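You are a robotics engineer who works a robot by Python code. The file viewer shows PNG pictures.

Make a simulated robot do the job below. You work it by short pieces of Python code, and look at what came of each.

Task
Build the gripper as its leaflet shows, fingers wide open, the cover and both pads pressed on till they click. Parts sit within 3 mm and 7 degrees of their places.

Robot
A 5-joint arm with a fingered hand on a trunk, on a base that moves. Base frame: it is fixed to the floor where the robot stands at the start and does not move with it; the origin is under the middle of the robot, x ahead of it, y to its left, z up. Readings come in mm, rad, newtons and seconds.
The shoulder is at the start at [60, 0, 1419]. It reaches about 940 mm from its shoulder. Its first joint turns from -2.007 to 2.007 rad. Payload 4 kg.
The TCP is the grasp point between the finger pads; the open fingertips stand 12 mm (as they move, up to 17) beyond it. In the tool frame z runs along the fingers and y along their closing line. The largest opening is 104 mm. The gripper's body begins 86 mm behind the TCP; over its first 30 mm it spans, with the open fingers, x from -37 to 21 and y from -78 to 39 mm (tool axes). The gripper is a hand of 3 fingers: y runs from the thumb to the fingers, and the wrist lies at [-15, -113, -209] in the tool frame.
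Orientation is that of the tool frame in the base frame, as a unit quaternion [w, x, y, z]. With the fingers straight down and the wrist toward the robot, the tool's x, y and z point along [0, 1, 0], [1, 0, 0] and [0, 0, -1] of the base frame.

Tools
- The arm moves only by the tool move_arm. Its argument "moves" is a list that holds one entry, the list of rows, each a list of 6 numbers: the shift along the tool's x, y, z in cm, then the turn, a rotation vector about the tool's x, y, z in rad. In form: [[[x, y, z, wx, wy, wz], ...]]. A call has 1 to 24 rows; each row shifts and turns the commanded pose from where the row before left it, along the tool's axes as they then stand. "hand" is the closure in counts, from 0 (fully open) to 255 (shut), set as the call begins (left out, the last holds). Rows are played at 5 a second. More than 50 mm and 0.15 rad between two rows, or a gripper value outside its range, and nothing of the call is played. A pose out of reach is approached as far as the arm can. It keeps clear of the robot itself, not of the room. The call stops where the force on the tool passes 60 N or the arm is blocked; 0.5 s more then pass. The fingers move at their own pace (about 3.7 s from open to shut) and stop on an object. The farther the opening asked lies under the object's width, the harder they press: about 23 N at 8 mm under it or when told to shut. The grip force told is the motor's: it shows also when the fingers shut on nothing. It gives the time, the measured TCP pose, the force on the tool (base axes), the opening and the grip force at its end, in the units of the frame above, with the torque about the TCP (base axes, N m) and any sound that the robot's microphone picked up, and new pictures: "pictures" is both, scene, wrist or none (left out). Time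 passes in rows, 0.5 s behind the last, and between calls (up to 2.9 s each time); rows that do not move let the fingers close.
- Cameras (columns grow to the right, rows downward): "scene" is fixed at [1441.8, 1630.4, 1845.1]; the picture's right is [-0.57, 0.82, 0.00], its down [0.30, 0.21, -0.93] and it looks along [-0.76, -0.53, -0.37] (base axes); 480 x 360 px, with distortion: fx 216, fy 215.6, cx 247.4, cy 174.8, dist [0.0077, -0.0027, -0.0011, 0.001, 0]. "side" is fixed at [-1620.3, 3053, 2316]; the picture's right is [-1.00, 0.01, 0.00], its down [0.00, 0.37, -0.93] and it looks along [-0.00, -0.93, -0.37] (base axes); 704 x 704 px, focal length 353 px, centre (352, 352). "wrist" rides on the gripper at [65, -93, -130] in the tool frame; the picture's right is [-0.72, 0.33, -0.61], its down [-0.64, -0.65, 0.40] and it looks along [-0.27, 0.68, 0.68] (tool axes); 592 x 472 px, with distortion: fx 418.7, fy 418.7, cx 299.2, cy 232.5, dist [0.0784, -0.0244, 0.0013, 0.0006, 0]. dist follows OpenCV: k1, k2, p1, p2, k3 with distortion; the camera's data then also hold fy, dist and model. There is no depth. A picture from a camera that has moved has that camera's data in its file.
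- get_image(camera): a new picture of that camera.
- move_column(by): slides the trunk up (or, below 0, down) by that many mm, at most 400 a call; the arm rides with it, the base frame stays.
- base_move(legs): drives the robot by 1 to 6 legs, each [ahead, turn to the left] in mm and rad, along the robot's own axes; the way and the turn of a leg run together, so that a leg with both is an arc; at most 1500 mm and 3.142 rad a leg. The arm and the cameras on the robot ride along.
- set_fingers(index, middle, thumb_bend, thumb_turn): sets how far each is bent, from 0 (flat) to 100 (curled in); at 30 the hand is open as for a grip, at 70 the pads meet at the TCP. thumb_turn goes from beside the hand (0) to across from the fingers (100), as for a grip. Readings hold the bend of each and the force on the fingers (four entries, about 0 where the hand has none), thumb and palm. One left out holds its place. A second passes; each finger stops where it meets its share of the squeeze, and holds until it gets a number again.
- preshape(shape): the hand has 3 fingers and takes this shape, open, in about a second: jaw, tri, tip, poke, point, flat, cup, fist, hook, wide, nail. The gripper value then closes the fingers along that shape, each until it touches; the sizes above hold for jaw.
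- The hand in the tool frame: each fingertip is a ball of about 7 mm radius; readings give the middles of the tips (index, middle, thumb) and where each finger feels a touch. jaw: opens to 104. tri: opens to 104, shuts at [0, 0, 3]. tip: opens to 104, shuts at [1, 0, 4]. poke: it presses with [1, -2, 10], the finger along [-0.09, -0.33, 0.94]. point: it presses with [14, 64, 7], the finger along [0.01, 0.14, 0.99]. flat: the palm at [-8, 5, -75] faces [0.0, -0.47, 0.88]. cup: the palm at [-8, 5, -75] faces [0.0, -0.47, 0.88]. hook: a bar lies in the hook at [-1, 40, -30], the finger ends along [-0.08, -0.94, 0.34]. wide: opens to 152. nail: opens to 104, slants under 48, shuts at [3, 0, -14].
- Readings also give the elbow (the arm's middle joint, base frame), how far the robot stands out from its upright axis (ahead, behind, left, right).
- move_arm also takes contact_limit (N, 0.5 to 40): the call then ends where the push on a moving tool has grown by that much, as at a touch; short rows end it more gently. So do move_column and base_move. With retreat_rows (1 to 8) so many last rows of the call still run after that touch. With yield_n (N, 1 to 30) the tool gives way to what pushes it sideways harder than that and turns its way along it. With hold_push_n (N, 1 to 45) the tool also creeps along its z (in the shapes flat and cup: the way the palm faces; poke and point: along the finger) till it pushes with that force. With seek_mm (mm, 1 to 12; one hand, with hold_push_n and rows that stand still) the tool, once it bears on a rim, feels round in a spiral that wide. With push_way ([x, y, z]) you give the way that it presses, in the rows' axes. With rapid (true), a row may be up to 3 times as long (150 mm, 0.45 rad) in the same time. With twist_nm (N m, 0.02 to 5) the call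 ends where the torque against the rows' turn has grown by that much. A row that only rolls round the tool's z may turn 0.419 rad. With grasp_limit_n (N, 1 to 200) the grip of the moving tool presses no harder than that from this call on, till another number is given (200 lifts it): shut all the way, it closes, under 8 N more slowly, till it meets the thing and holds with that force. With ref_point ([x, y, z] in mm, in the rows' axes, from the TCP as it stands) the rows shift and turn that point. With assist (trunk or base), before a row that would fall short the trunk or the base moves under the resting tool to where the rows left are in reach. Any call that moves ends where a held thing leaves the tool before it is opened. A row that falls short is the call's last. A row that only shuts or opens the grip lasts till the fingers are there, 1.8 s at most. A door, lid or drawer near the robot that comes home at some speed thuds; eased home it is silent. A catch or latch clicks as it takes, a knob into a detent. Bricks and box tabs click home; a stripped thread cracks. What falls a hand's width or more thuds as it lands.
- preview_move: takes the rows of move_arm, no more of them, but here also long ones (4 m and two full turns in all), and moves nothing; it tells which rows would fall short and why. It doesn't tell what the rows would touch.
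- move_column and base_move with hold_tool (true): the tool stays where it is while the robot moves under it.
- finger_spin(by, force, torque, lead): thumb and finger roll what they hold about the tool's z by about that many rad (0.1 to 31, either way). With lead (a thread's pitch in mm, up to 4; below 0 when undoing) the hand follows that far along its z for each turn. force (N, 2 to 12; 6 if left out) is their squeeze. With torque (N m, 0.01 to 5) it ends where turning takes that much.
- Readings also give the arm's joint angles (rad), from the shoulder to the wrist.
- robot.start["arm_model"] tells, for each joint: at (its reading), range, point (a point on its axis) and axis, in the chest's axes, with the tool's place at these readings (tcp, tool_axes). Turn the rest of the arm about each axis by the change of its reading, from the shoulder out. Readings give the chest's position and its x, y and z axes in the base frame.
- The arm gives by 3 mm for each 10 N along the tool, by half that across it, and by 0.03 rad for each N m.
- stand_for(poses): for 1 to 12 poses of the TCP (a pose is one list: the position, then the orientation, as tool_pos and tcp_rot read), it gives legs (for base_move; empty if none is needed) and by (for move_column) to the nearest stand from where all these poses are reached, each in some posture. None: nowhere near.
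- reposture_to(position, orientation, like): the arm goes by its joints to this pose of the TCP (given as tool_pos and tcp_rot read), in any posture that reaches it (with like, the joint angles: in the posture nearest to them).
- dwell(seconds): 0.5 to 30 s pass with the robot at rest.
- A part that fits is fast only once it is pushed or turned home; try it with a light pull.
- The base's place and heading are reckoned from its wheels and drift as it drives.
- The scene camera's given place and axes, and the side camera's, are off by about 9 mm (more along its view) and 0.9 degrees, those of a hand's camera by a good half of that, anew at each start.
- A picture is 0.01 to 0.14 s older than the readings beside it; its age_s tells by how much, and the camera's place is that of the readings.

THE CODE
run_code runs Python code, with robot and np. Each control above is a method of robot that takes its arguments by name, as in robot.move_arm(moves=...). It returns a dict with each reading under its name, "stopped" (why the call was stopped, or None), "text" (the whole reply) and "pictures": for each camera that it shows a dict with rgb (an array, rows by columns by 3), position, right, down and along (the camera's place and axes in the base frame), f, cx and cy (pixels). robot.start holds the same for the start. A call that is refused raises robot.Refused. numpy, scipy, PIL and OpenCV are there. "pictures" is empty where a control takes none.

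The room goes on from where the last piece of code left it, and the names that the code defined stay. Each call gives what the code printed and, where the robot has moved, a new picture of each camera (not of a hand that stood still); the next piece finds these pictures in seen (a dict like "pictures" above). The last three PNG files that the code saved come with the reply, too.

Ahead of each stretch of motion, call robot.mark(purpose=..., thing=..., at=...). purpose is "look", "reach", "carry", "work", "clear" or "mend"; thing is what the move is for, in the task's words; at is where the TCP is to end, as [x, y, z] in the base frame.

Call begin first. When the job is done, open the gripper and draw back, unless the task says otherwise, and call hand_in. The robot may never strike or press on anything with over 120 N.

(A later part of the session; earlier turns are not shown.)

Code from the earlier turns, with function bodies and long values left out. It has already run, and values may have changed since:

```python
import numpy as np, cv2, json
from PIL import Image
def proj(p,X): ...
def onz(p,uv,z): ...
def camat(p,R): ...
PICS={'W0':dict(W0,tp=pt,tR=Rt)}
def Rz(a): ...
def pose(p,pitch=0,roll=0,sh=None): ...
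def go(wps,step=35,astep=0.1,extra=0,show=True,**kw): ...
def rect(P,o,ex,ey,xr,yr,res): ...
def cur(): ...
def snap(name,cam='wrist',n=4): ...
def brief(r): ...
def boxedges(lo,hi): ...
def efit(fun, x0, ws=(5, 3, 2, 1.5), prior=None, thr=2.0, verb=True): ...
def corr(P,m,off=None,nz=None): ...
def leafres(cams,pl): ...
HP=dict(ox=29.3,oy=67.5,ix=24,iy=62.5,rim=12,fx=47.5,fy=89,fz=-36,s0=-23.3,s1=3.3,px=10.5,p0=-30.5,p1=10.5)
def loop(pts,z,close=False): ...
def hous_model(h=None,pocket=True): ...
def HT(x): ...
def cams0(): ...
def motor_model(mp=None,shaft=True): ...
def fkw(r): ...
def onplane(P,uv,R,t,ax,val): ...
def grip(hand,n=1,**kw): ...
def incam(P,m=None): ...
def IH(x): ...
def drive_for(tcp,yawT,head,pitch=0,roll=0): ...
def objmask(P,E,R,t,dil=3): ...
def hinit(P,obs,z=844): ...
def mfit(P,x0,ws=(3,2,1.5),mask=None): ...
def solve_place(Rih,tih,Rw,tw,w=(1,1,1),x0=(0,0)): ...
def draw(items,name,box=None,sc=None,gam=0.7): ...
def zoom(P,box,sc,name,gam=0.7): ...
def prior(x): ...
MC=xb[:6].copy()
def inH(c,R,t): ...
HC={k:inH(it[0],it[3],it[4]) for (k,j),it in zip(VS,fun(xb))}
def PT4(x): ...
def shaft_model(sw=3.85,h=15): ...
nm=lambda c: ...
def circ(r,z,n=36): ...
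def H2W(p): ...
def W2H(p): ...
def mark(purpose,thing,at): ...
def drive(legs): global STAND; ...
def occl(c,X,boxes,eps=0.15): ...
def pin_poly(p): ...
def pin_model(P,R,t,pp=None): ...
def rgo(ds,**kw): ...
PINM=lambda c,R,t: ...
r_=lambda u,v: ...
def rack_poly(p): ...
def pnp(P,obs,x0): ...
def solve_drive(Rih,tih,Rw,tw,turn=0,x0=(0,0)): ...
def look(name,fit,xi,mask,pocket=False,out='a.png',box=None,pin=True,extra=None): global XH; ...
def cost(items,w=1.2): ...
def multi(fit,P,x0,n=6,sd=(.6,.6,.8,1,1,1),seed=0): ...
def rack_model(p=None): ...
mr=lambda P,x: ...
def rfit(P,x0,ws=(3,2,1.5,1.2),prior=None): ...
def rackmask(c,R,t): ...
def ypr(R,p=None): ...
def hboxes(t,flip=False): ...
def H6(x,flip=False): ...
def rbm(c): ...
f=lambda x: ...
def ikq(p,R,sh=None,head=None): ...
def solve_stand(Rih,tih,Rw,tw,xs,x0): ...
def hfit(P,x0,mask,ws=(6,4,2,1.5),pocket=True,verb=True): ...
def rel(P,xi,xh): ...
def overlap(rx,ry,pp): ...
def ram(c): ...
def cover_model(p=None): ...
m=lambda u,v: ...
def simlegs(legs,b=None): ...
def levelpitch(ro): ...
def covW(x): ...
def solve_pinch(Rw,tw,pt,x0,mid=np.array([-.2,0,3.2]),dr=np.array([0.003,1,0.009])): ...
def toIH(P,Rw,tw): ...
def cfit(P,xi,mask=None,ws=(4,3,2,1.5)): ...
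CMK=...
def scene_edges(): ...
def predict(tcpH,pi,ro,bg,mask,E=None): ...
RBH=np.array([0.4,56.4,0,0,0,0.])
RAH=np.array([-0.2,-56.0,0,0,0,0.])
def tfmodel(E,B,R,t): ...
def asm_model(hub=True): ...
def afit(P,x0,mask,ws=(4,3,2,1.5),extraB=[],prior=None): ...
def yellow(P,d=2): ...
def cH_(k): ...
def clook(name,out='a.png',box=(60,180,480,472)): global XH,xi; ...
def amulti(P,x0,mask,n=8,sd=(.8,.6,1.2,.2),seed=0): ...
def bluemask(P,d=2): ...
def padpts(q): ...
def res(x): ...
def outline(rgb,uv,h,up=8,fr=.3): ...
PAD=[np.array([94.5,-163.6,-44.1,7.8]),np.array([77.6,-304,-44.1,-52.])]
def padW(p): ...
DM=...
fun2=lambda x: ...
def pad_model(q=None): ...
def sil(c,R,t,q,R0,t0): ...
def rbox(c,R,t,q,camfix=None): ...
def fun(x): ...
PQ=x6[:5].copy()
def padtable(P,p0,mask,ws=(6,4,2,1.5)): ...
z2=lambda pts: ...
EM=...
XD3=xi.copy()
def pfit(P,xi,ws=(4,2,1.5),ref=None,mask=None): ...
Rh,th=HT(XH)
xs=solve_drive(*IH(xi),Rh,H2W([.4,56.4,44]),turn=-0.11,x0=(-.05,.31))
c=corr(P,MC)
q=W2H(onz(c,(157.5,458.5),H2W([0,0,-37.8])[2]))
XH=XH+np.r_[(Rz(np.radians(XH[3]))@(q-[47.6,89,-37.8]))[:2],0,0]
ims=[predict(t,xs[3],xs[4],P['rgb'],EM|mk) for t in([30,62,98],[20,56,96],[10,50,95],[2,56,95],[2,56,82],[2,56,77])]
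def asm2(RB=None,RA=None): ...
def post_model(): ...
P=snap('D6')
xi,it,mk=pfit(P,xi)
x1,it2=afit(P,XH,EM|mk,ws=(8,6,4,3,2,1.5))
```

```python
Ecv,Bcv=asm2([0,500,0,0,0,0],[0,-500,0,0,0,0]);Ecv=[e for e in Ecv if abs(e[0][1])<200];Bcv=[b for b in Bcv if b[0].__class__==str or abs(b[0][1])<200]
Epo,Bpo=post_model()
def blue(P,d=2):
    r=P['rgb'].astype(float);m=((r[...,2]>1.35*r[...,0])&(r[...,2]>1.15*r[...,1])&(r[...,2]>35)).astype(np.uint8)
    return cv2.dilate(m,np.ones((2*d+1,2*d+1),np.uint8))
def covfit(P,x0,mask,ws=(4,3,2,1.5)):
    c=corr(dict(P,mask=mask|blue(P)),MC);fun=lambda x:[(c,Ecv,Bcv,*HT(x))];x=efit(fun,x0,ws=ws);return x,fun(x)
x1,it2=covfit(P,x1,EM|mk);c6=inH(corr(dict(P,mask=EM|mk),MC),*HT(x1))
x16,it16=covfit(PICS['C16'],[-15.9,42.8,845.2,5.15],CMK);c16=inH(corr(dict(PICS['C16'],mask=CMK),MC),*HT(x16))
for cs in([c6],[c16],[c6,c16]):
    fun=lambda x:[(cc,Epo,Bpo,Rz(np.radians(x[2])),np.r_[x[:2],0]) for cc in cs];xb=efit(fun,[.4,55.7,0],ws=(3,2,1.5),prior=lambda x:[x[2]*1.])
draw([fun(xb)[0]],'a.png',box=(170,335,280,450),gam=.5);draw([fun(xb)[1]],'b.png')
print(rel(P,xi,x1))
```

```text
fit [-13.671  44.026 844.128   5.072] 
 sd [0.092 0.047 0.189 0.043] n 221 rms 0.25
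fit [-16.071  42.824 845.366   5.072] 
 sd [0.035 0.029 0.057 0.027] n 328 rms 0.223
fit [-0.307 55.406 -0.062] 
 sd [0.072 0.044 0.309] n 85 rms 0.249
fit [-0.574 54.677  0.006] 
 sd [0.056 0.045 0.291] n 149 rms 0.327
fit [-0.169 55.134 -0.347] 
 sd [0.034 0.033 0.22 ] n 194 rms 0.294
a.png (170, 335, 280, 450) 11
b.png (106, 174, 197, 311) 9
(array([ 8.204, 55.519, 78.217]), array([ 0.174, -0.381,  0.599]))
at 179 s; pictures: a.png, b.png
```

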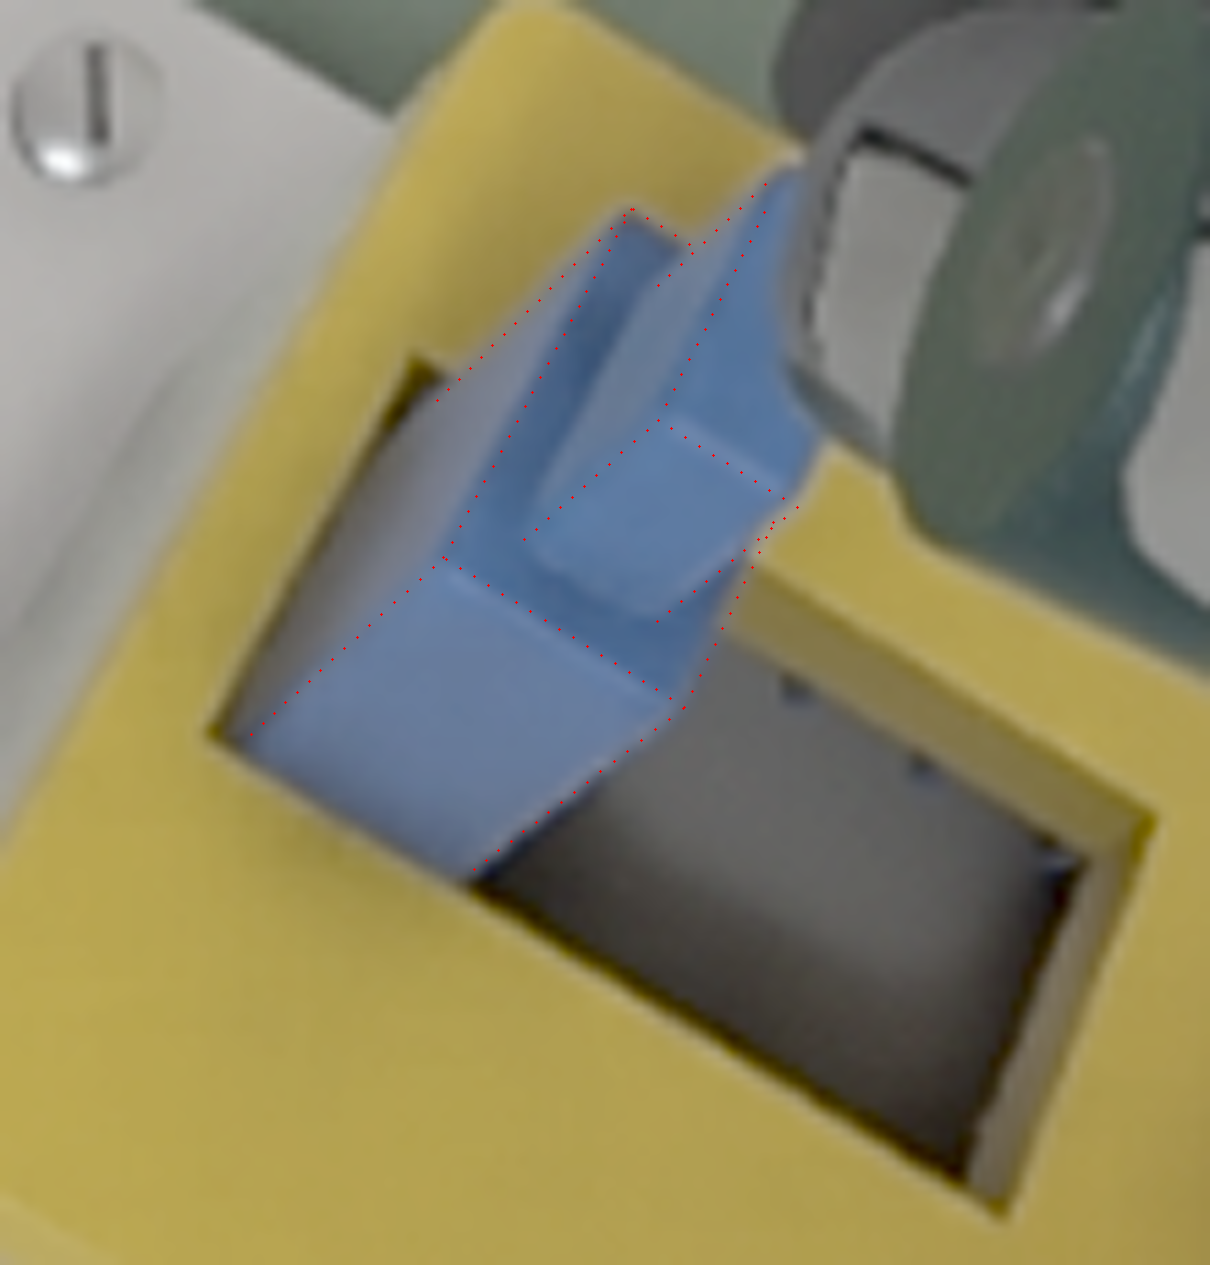

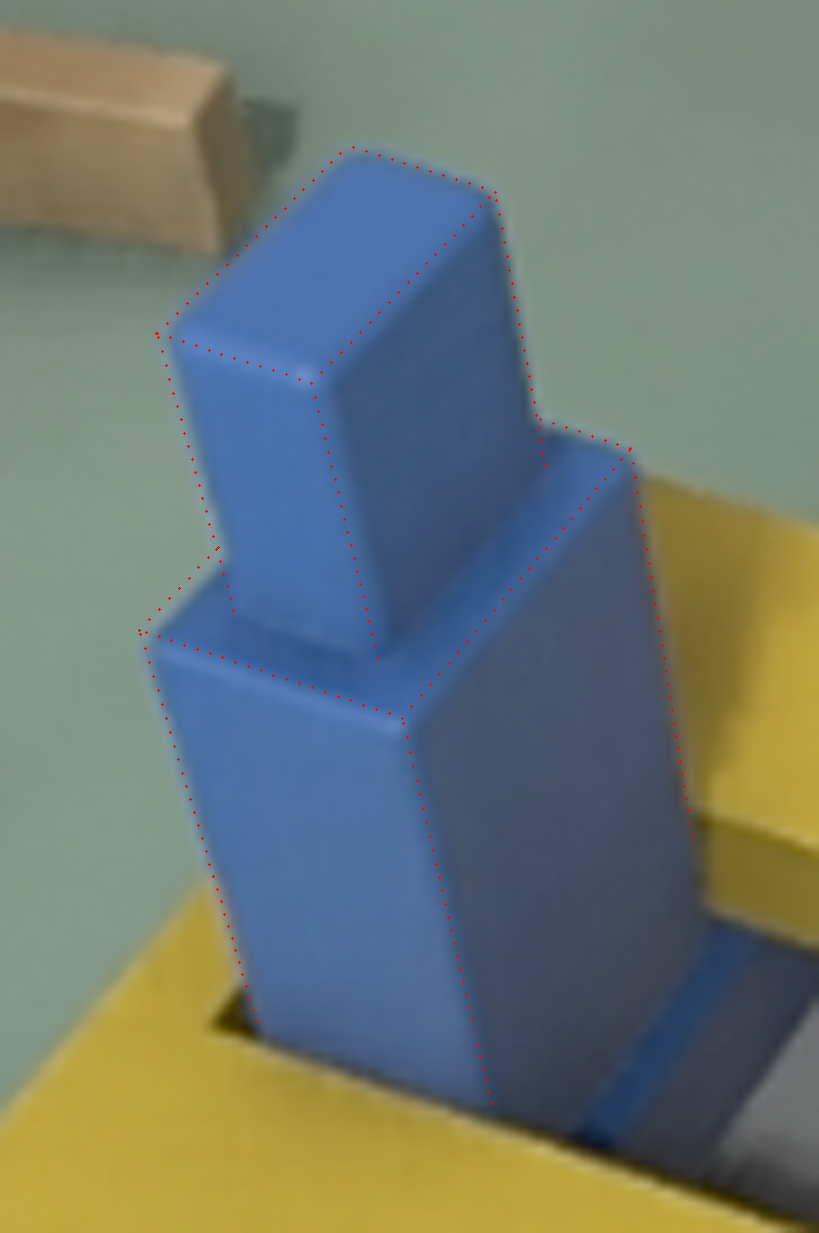

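```python
XH=x1;HC['D6']=c6
fun=lambda x:[(cc,Epo,Bpo,np.eye(3),x) for cc in [c6,c16]];xb=efit(fun,[.1,55.2,-.85],ws=(2,1.5))
RBH=np.r_[xb,0,0,0];RAH=np.array([-.1,-55.8,xb[2],0,0,0]);EA,BA=asm2()
q,_=rel(P,xi,XH);d=xb+[0,0,59.3+3]-q;print(d)
r=rgo([(d[0],d[1],d[2]+7,.2,.4,5),(*d,.2,.4,3.5)],contact_limit=3)
def plook(name,out='a.png',box=(100,240,400,472)):
    global XH,xi
    P=snap(name);xi,it,mk=pfit(P,xi);xc,_=covfit(P,XH,EM|mk);print('REL cover',*rel(P,xi,xc));XH,it2=afit(P,xc,EM|mk,ws=(2,1.5));HC[name]=inH(it2[0][0],*HT(XH))
    print('REL',*rel(P,xi,XH));draw(it2+it,out,box=box,gam=.55);return P
P=plook('D7')
```

```text
fit [ 0.085 55.256 -0.793] 
 sd [0.045 0.032 0.073] n 230 rms 0.306
[ -8.119  -0.263 -16.71 ]
   touch: [[0.5, 11.4, 2.9], -, [0.1, -12.8, 3.2]]
t 180.5 pos [680.873 124.358 923.009] T [-18.055  99.325 923.009] ypr(T) [19.825 -2.835 18.549] F [-0.7, 1.3, -0.7] Tq [0.01, -0.03, 0.03] w 22.4 g 7.0 tips [[0.2, 16.3, 4.2], [-8.5, -3.0, -57.2], [-0.3, -17.5, 3.1]] ff [5.4, 0.0, 0.0, 0.0, 5.4, 0.0] stop None
fit [ -2.365  -1.512  15.706 -11.128   1.512  -0.061] 
 sd [0.153 0.425 0.386 0.338 1.259 0.486] n 54 rms 0.093
fit [-14.436  44.626 844.848   5.069] 
 sd [0.083 0.047 0.164 0.045] n 235 rms 0.25
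REL cover [ 0.078 55.689 62.272] [0.628 0.198 0.134]
fit [-14.37   44.642 844.77    5.177] 
 sd [0.063 0.042 0.128 0.037] n 326 rms 0.284
REL [ 0.116 55.679 62.35 ] [0.628 0.197 0.025]
a.png (100, 240, 400, 472) 4
at 181 s; pictures: scene, wrist, side, a.png
```

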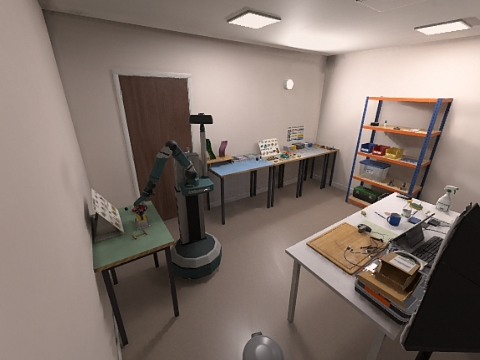

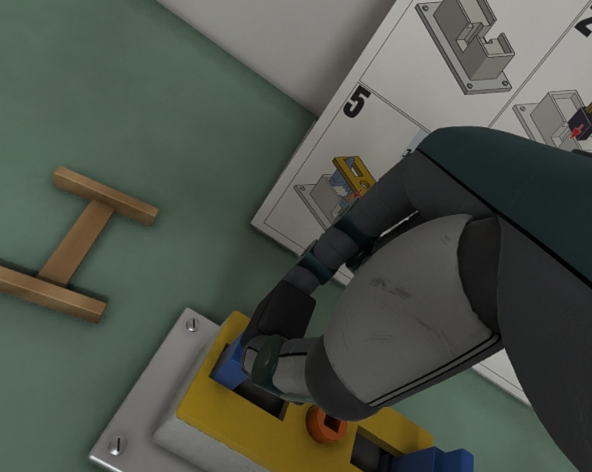

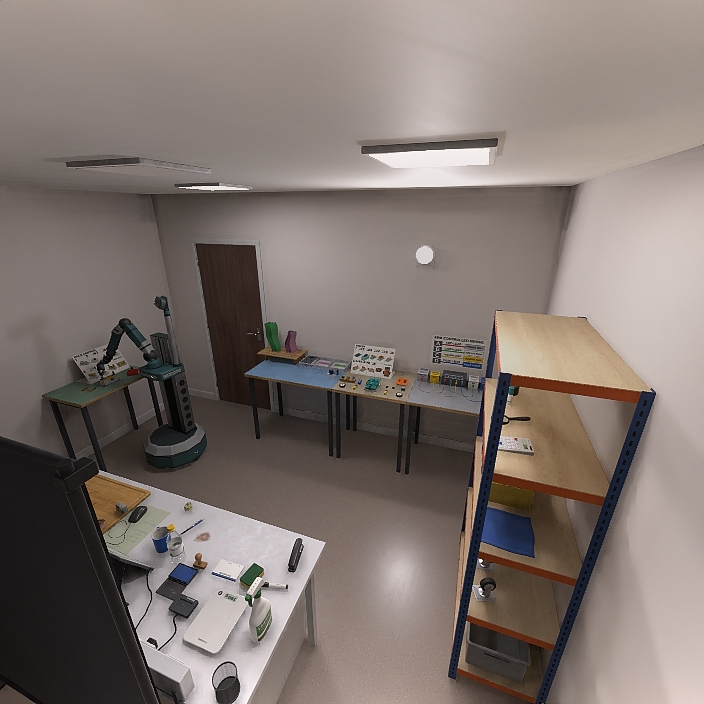

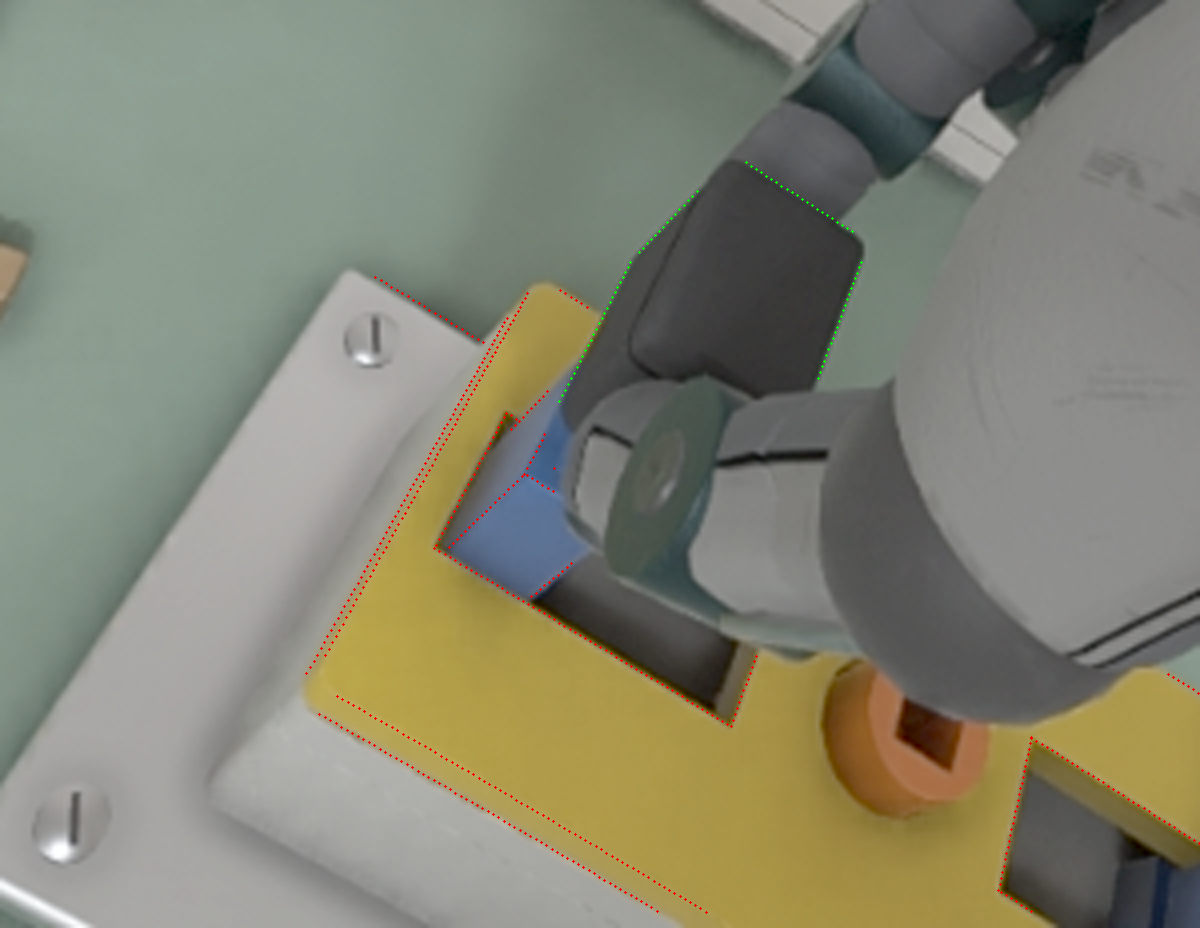

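```python
r=rgo([(-.15,-.42,-1.5,0,-.1,2),(-.15,-.42,-7,0,-.1,1.2),(-.15,-.42,-14,0,-.1,2.4)],contact_limit=3)
P=plook('D8')
```

```text
touch: [[0.3, 11.2, 3.3], -, [-0.2, -13.3, 2.9]]
t 182.8 pos [680.063 123.266 908.05 ] T [-18.431  98.018 908.05 ] ypr(T) [19.721 -2.887 18.456] F [-0.6, 0.4, -0.1] Tq [-0.01, -0.01, 0.0] w 22.4 g 7.0 tips [[0.2, 16.3, 4.2], [-8.5, -3.0, -57.2], [-0.3, -17.5, 3.1]] ff [5.5, 0.0, 0.0, 0.1, 5.5, 0.0] stop None
fit [ -2.324  -1.493  15.705 -11.076   1.5    -0.181] 
 sd [0.152 0.425 0.387 0.338 1.265 0.481] n 54 rms 0.086
fit [-13.789  43.76  844.217   5.11 ] 
 sd [0.078 0.045 0.151 0.047] n 251 rms 0.276
REL cover [-0.903 55.37  47.951] [ 0.638  0.131 -0.06 ]
fit [-13.746  43.762 844.171   5.237] 
 sd [0.049 0.043 0.09  0.036] n 333 rms 0.284
REL [-0.824 55.373 47.998] [ 0.638  0.131 -0.186]
a.png (100, 240, 400, 472) 4
at 183 s; pictures: scene, wrist, side, a.png
```

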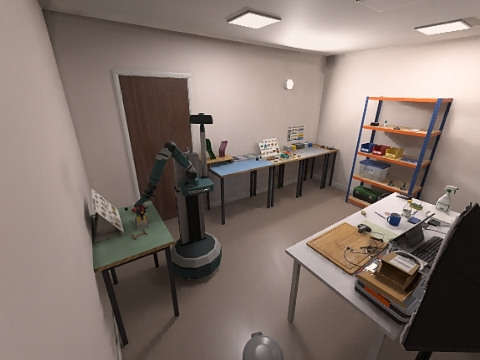

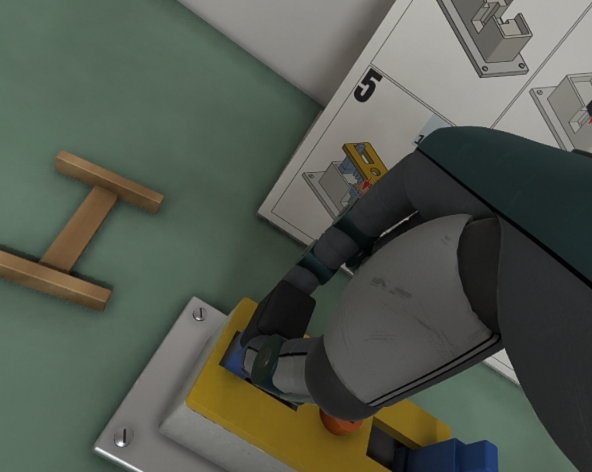

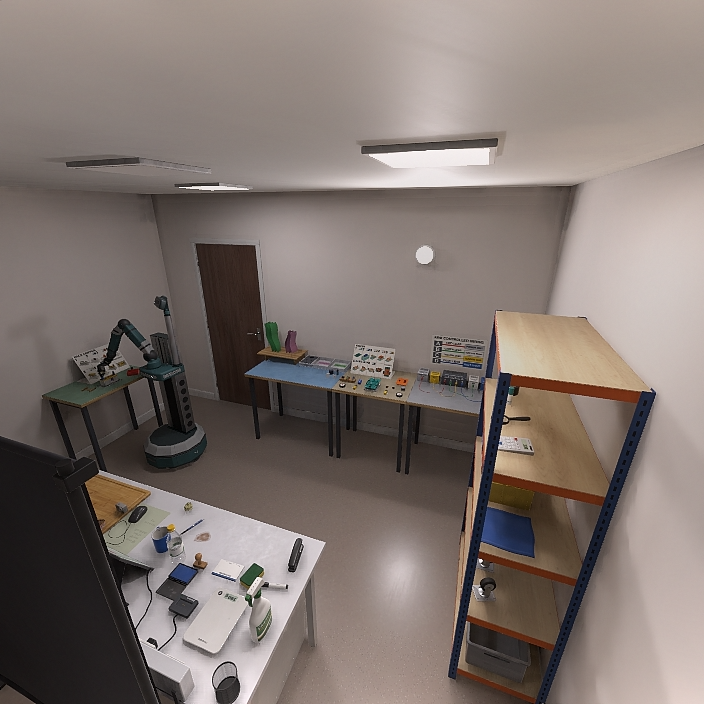

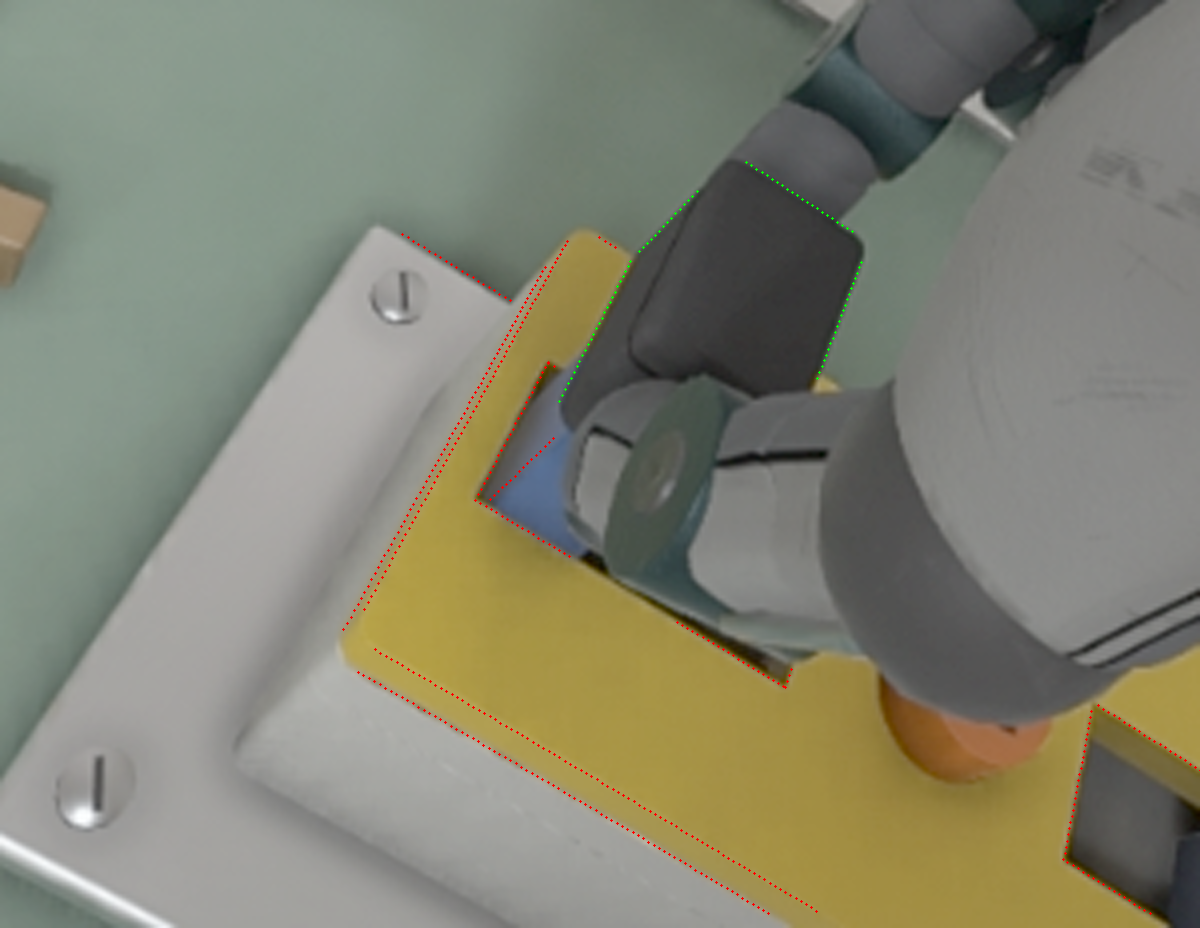

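```python
mark('work','pad',cur()[0]+[0,0,-6])
r=rgo([(.5,.2,-3,0,-.2,1.6),(.7,.3,-8,0,-.2,1)],contact_limit=6)
P=plook('D9')
```

```text
touch: [[0.2, 11.1, 2.3], -, [-0.2, -13.2, 2.8]]
   heard: snap
t 184.6 pos [679.978 124.591 902.819] T [-18.975  99.23  902.819] ypr(T) [19.926 -2.997 18.299] F [-1.0, 0.1, 5.5] Tq [0.02, -0.01, 0.0] w 22.6 g 6.4 tips [[0.2, 16.3, 4.2], [-8.5, -3.0, -57.2], [-0.3, -17.5, 3.1]] ff [6.0, 0.1, 0.1, 0.1, 6.9, 0.0] stop None
fit [ -2.354  -1.202  15.008 -11.229   1.733   0.096] 
 sd [0.151 0.426 0.386 0.338 1.28  0.476] n 53 rms 0.136
fit [-14.729  45.032 844.196   5.033] 
 sd [0.078 0.043 0.147 0.049] n 248 rms 0.278
REL cover [-0.281 55.08  43.422] [0.411 0.205 0.639]
fit [-14.679  45.029 844.083   5.209] 
 sd [0.051 0.042 0.093 0.037] n 330 rms 0.298
REL [-0.161 55.088 43.535] [0.411 0.204 0.463]
a.png (100, 240, 400, 472) 4
at 185 s; pictures: scene, wrist, side, a.png
```

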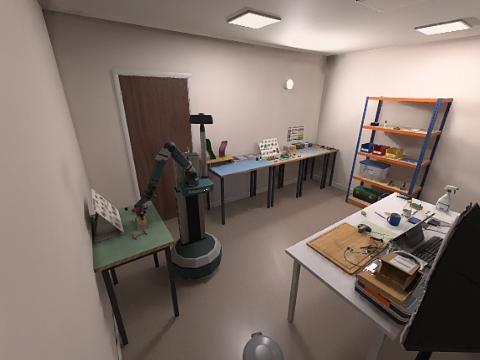

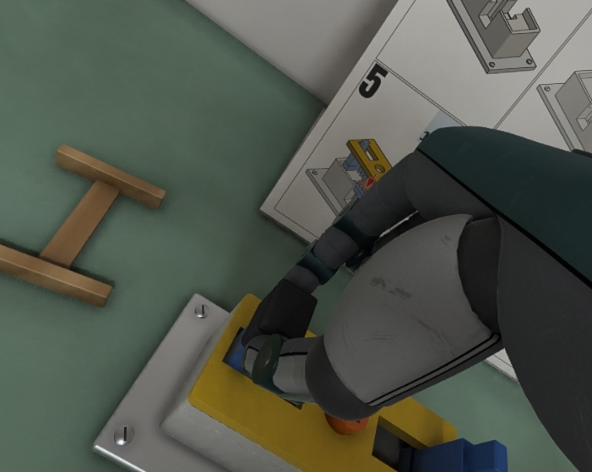

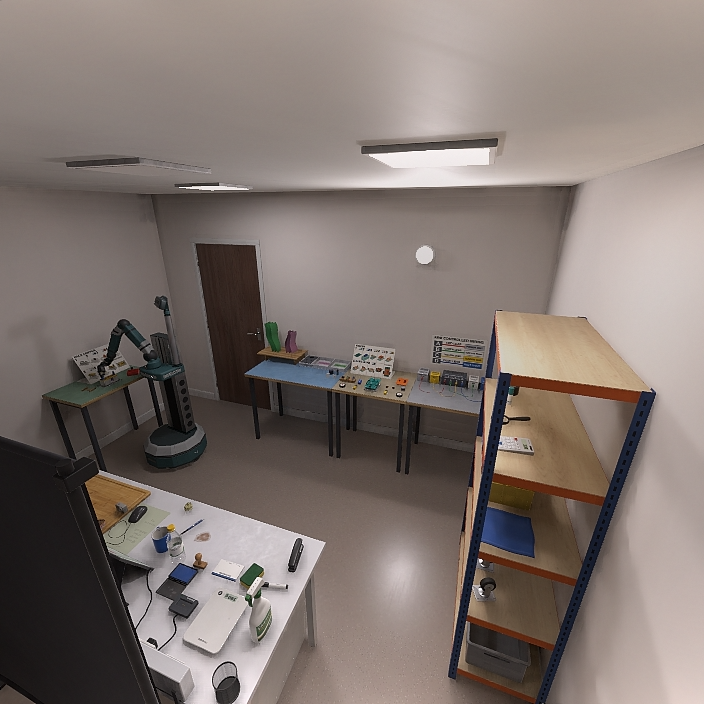

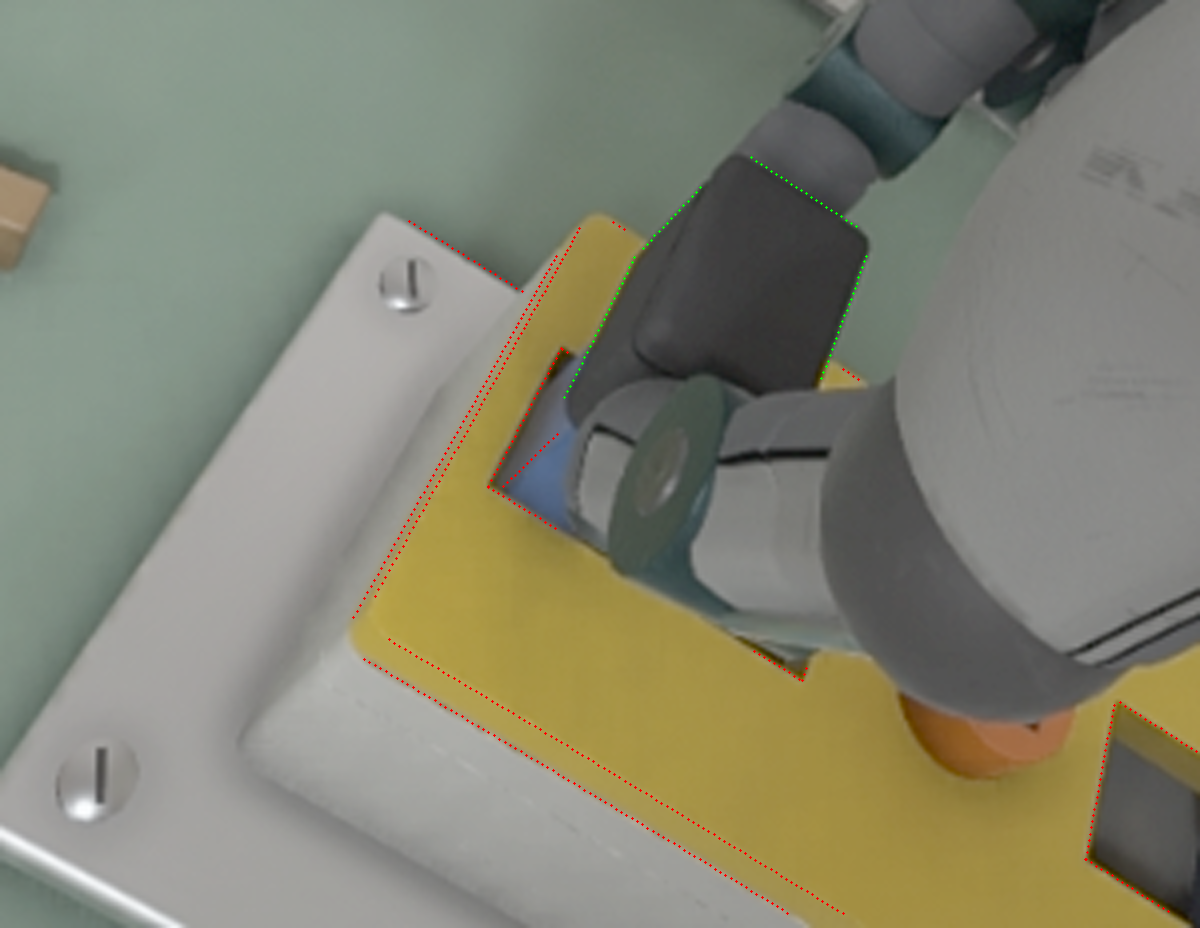

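```python
r=rgo([(0,.3,5.7,0,0,1.5)],extra=2)
P=plook('D10')
```

```text
mean force: [0.13, -0.06, -2.16]
   touch: [[-0.4, 12.3, 3.0], -, [0.4, -12.0, 2.9]]
t 185.9 pos [680.888 123.447 906.154] T [-17.722  98.477 906.154] ypr(T) [19.574 -2.803 17.978] F [-0.8, -0.8, -2.5] Tq [-0.01, -0.02, 0.01] w 22.2 g 7.5 tips [[0.2, 16.3, 4.2], [-8.5, -3.0, -57.2], [-0.3, -17.5, 3.1]] ff [5.5, 0.0, 0.1, 0.1, 5.8, 0.0] stop None
fit [ -2.354  -1.546  15.782 -10.97    1.602  -0.075] 
 sd [0.152 0.425 0.387 0.338 1.277 0.477] n 53 rms 0.08
fit [-13.954  44.52  845.568   5.012] 
 sd [0.075 0.045 0.139 0.046] n 243 rms 0.274
REL cover [-0.208 54.885 44.617] [0.424 0.229 0.374]
fit [-13.993  44.56  845.657   5.164] 
 sd [0.052 0.044 0.092 0.038] n 324 rms 0.301
REL [-0.027 54.842 44.529] [0.425 0.229 0.222]
a.png (100, 240, 400, 472) 4
at 186 s; pictures: scene, wrist, side, a.png
```

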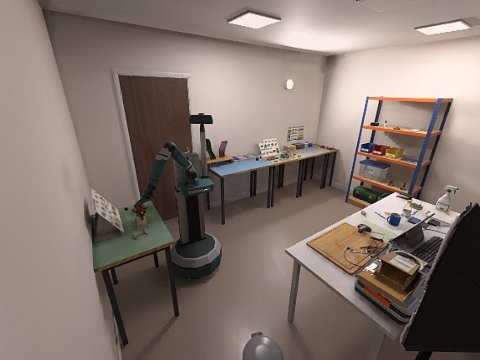

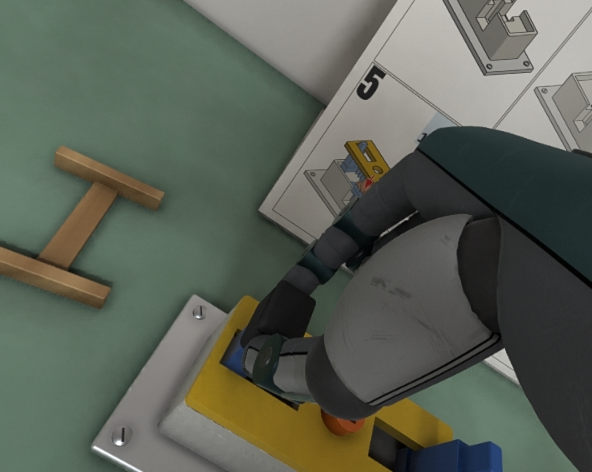

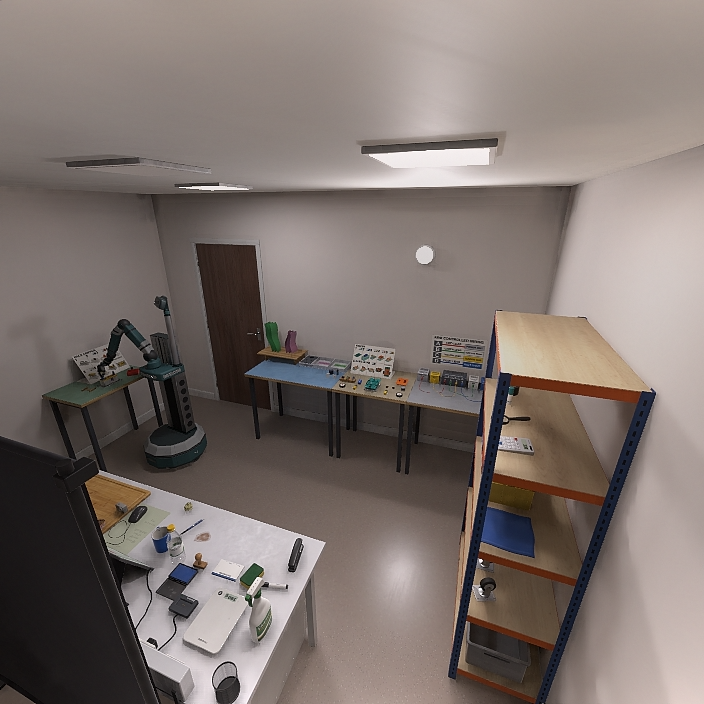

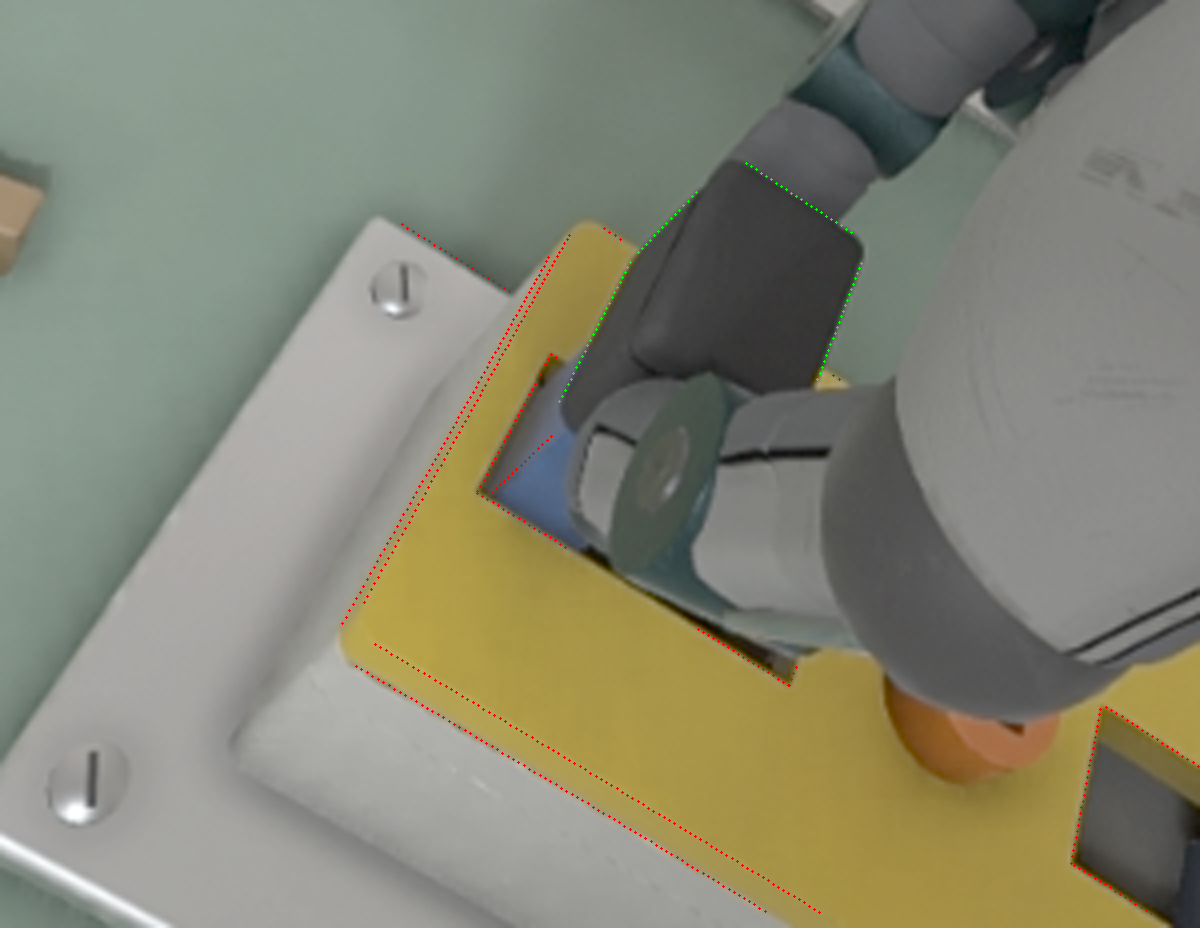

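```python
XH=np.array([-14.1,44.4,844.6,5.1]);Rh,th=HT(XH);PAD[1]=np.array([78.3,-303.6,-44.1,-51.9])
xg=solve_pinch(*padW(PAD[1]),(0,0,13),(-.13,.7),mid=np.array([0.,-1.2,3.6]),dr=np.array([0,1,.032]));print(xg,np.degrees(xg[3:]),np.degrees(ikq(xg[:3],pose(xg[:3],*xg[3:]))[:4]))
Rp,tp_=padW(PAD[1]);pre=xg[:3]+Rp@[-12,-10,45]
print(proj(corr(camat(pre,pose(pre,*xg[3:])),MC),[tp_,tp_+[0,0,22]]),np.degrees(ikq(pre,pose(pre,*xg[3:]))[:4]))
mark('clear','pad',cur()[0]+[0,0,35])
r=rgo([(0,.8,-2.3,0,0,1.3)])
r=rgo([(0,0,0),(0,0,10,0,0,10),(0,0,35,0,0,25)],hand=150)
if not r['stopped']:
    mark('reach','pad',xg[:3])
    r=go([(*H2W([8,20,105]),np.radians(-3.5),np.radians(20),25),(*H2W([32,-110,100]),np.radians(-6),np.radians(30),45),(*(pre+Rh@[-5,30,30]),*xg[3:],45),(*pre,*xg[3:],22)],show=False)
    P=snap('E1');p2,xi2,it=padtable(P,PAD[1],DM,ws=(8,6,4,2,1.5));draw(it,'a.png',box=(0,0,592,472))
```

```text
[ 659.162 -243.579  816.772   -0.148    0.658] [-8.503 37.721] [107.534  54.323  97.851 -17.675]
[[245.027 352.822]
 [252.358 331.64 ]] [107.835  46.323 103.104 -14.927]
   touch: [[0.3, 12.4, 2.5], -, [0.3, -12.1, 3.1]]
t 186.6 pos [682.063 124.009 903.887] T [-16.818  99.415 903.887] ypr(T) [19.912 -2.904 18.147] F [-0.8, 0.7, 1.2] Tq [0.01, 0.04, 0.0] w 22.2 g 7.5 tips [[0.2, 16.3, 4.2], [-8.5, -3.0, -57.2], [-0.3, -17.5, 3.1]] ff [5.7, 0.0, 0.1, 0.0, 6.4, 0.0] stop None
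t 187.7 pos [680.856 123.962 940.448] T [-17.932  98.949 940.448] ypr(T) [19.82  -2.935 18.122] F [-0.1, -0.2, 0.2] Tq [-0.01, 0.0, 0.0] w 41.9 g 0.0 tips [[0.3, 28.3, 4.1], [-9.2, -3.8, -49.9], [-0.4, -28.8, 3.4]] ff [0.1, 0.0, 0.0, 0.0, 0.0, 0.1] stop None
t 190.8 pos [ 645.802 -235.596  861.01 ] T [  75.154 -250.116  861.01 ] ypr(T) [-18.422  -8.456  38.098] F [0.2, -0.2, 0.8] Tq [-0.01, 0.0, 0.03] w 43.5 g 0.0 tips [[0.3, 28.3, 4.1], [-8.3, -3.1, -47.4], [-0.1, -29.8, 2.7]] ff [0.0, 0.0, 0.0, 0.1, 0.0, 0.1] stop None
fit [  81.827 -303.773  -51.585] 
 sd [0.07  0.074 0.426] n 45 rms 0.126
xi [-14.386  11.909  60.695 -26.072   1.786   1.111] tips in pad [[14.60362119729192, -12.082285640448482, 57.68992224843548], [-18.650207714113687, -41.61262223256853, 99.33499498804133], [-43.510816574090505, -11.563808887776819, 57.27362383015929]]
a.png (0, 0, 592, 472) 2
at 191 s; pictures: scene, wrist, side, a.png
```

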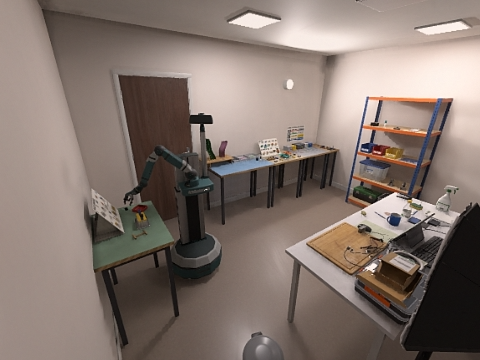

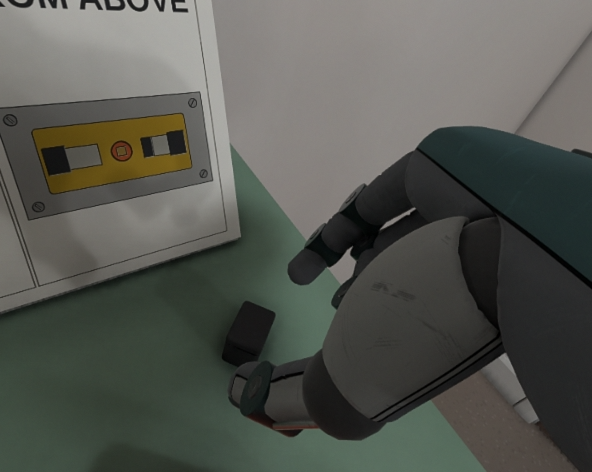

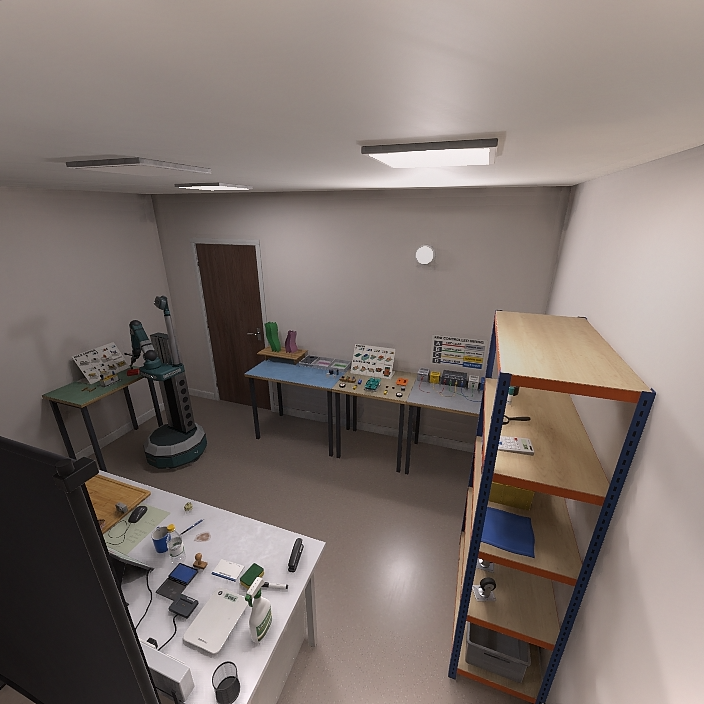

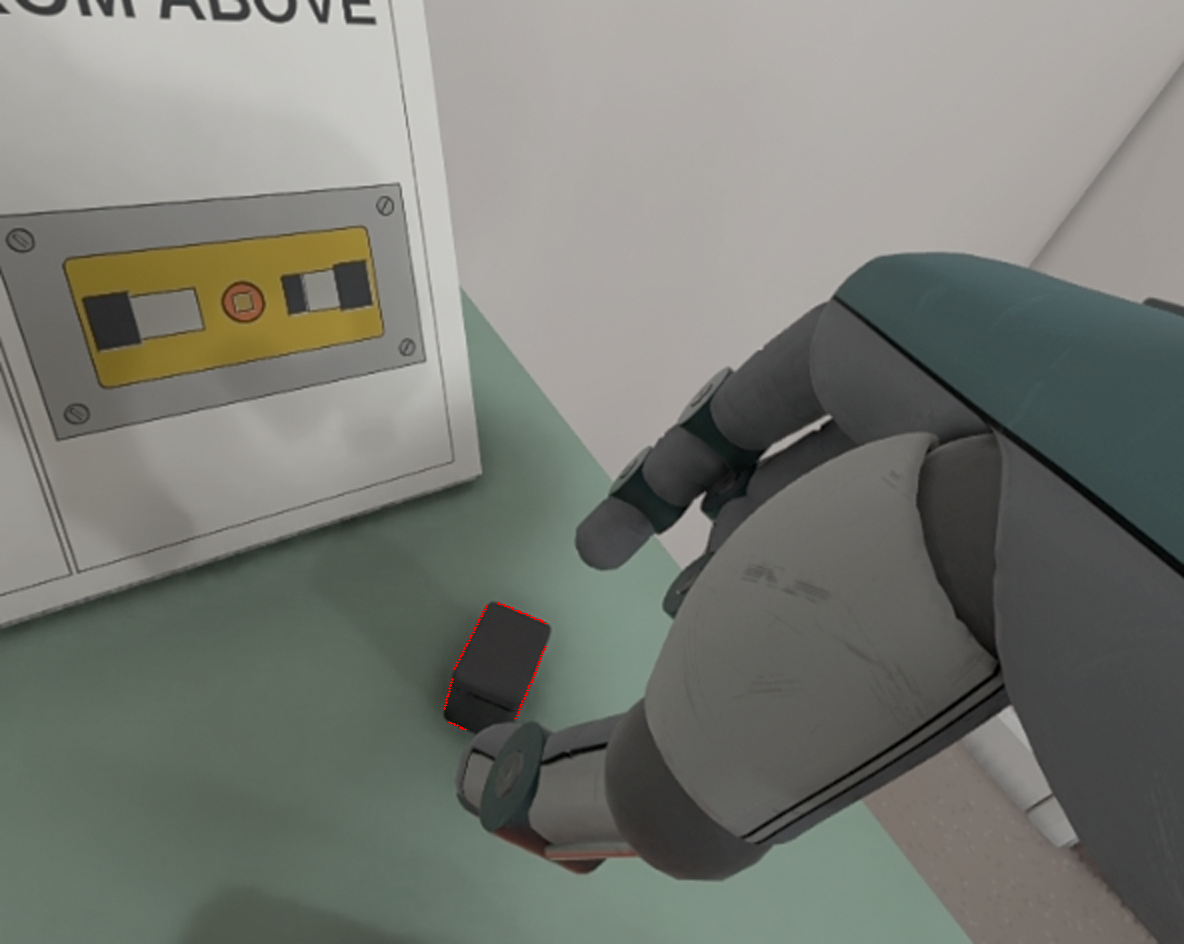

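```python
PAD[1]=np.array([81.2,-303.7,-44.1,-51.6])
xg=solve_pinch(*padW(PAD[1]),(0,0,13),(-.13,.7),mid=np.array([0.,-1.2,3.6]),dr=np.array([0,1,.032]));print(xg,np.degrees(xg[3:]))
r=go([(*(xg[:3]+[0,0,22]),*xg[3:],12),(*xg,6)],show=False)
P=snap('E2');p2,xi2,it=padtable(P,PAD[1],DM,ws=(6,4,2,1.5));draw(it,'a.png',gam=.45,box=(220,240,350,400))
c=it[0][0];R0,t0=padW(p2);print(R0.T@(c['position']-t0))
fun=lambda x:[sil(c,*padW(x),PQ,R0,t0)];x4=efit(fun,p2,ws=(2,1.5));Ri,ti=IH(toIH(P,*padW(x4)));print((P['tips']-ti)@Ri)
cE=inH(corr(PICS['E1'],MC),*HT(XH))
Image.fromarray(rect(cE,[141,0,-44],np.array([0,-1,0]),np.array([-.5,0,-.866]),(215,340),(-95,-25),10)).save('b.png')
```

```text
[ 661.946 -244.448  816.775   -0.147    0.656] [-8.448 37.579]
t 192.6 pos [ 660.649 -245.053  816.123] T [  92.372 -253.774  816.123] ypr(T) [-18.258  -8.449  37.411] F [-0.2, -0.5, -0.1] Tq [0.0, 0.01, 0.02] w 43.5 g 0.1 tips [[0.3, 28.3, 4.1], [-8.3, -3.1, -47.4], [-0.1, -29.8, 2.7]] ff [0.0, 0.0, 0.0, 0.1, 0.1, 0.0] stop None
fit [  82.104 -303.422  -51.344] 
 sd [0.05  0.052 0.355] n 63 rms 0.132
xi [ -3.254  -1.31   15.734 -25.645   1.918   0.656] tips in pad [[29.199331527407267, -2.373601881272636, 12.903607026941664], [-4.009545342404271, -31.82167397629529, 54.642695983602465], [-28.915228505589607, -2.2687066005181964, 12.257922002120852]]
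a.png (220, 240, 350, 400) 8
[-96.555  -2.543 159.015]
fit [  82.084 -303.398  -44.053  -51.343] 
 sd [0.163 0.185 0.358 0.353] n 63 rms 0.131
[[ 29.231  -2.373  12.856]
 [ -3.979 -31.82   54.595]
 [-28.884  -2.267  12.211]]
at 193 s; pictures: scene, wrist, side, a.png, b.png
```

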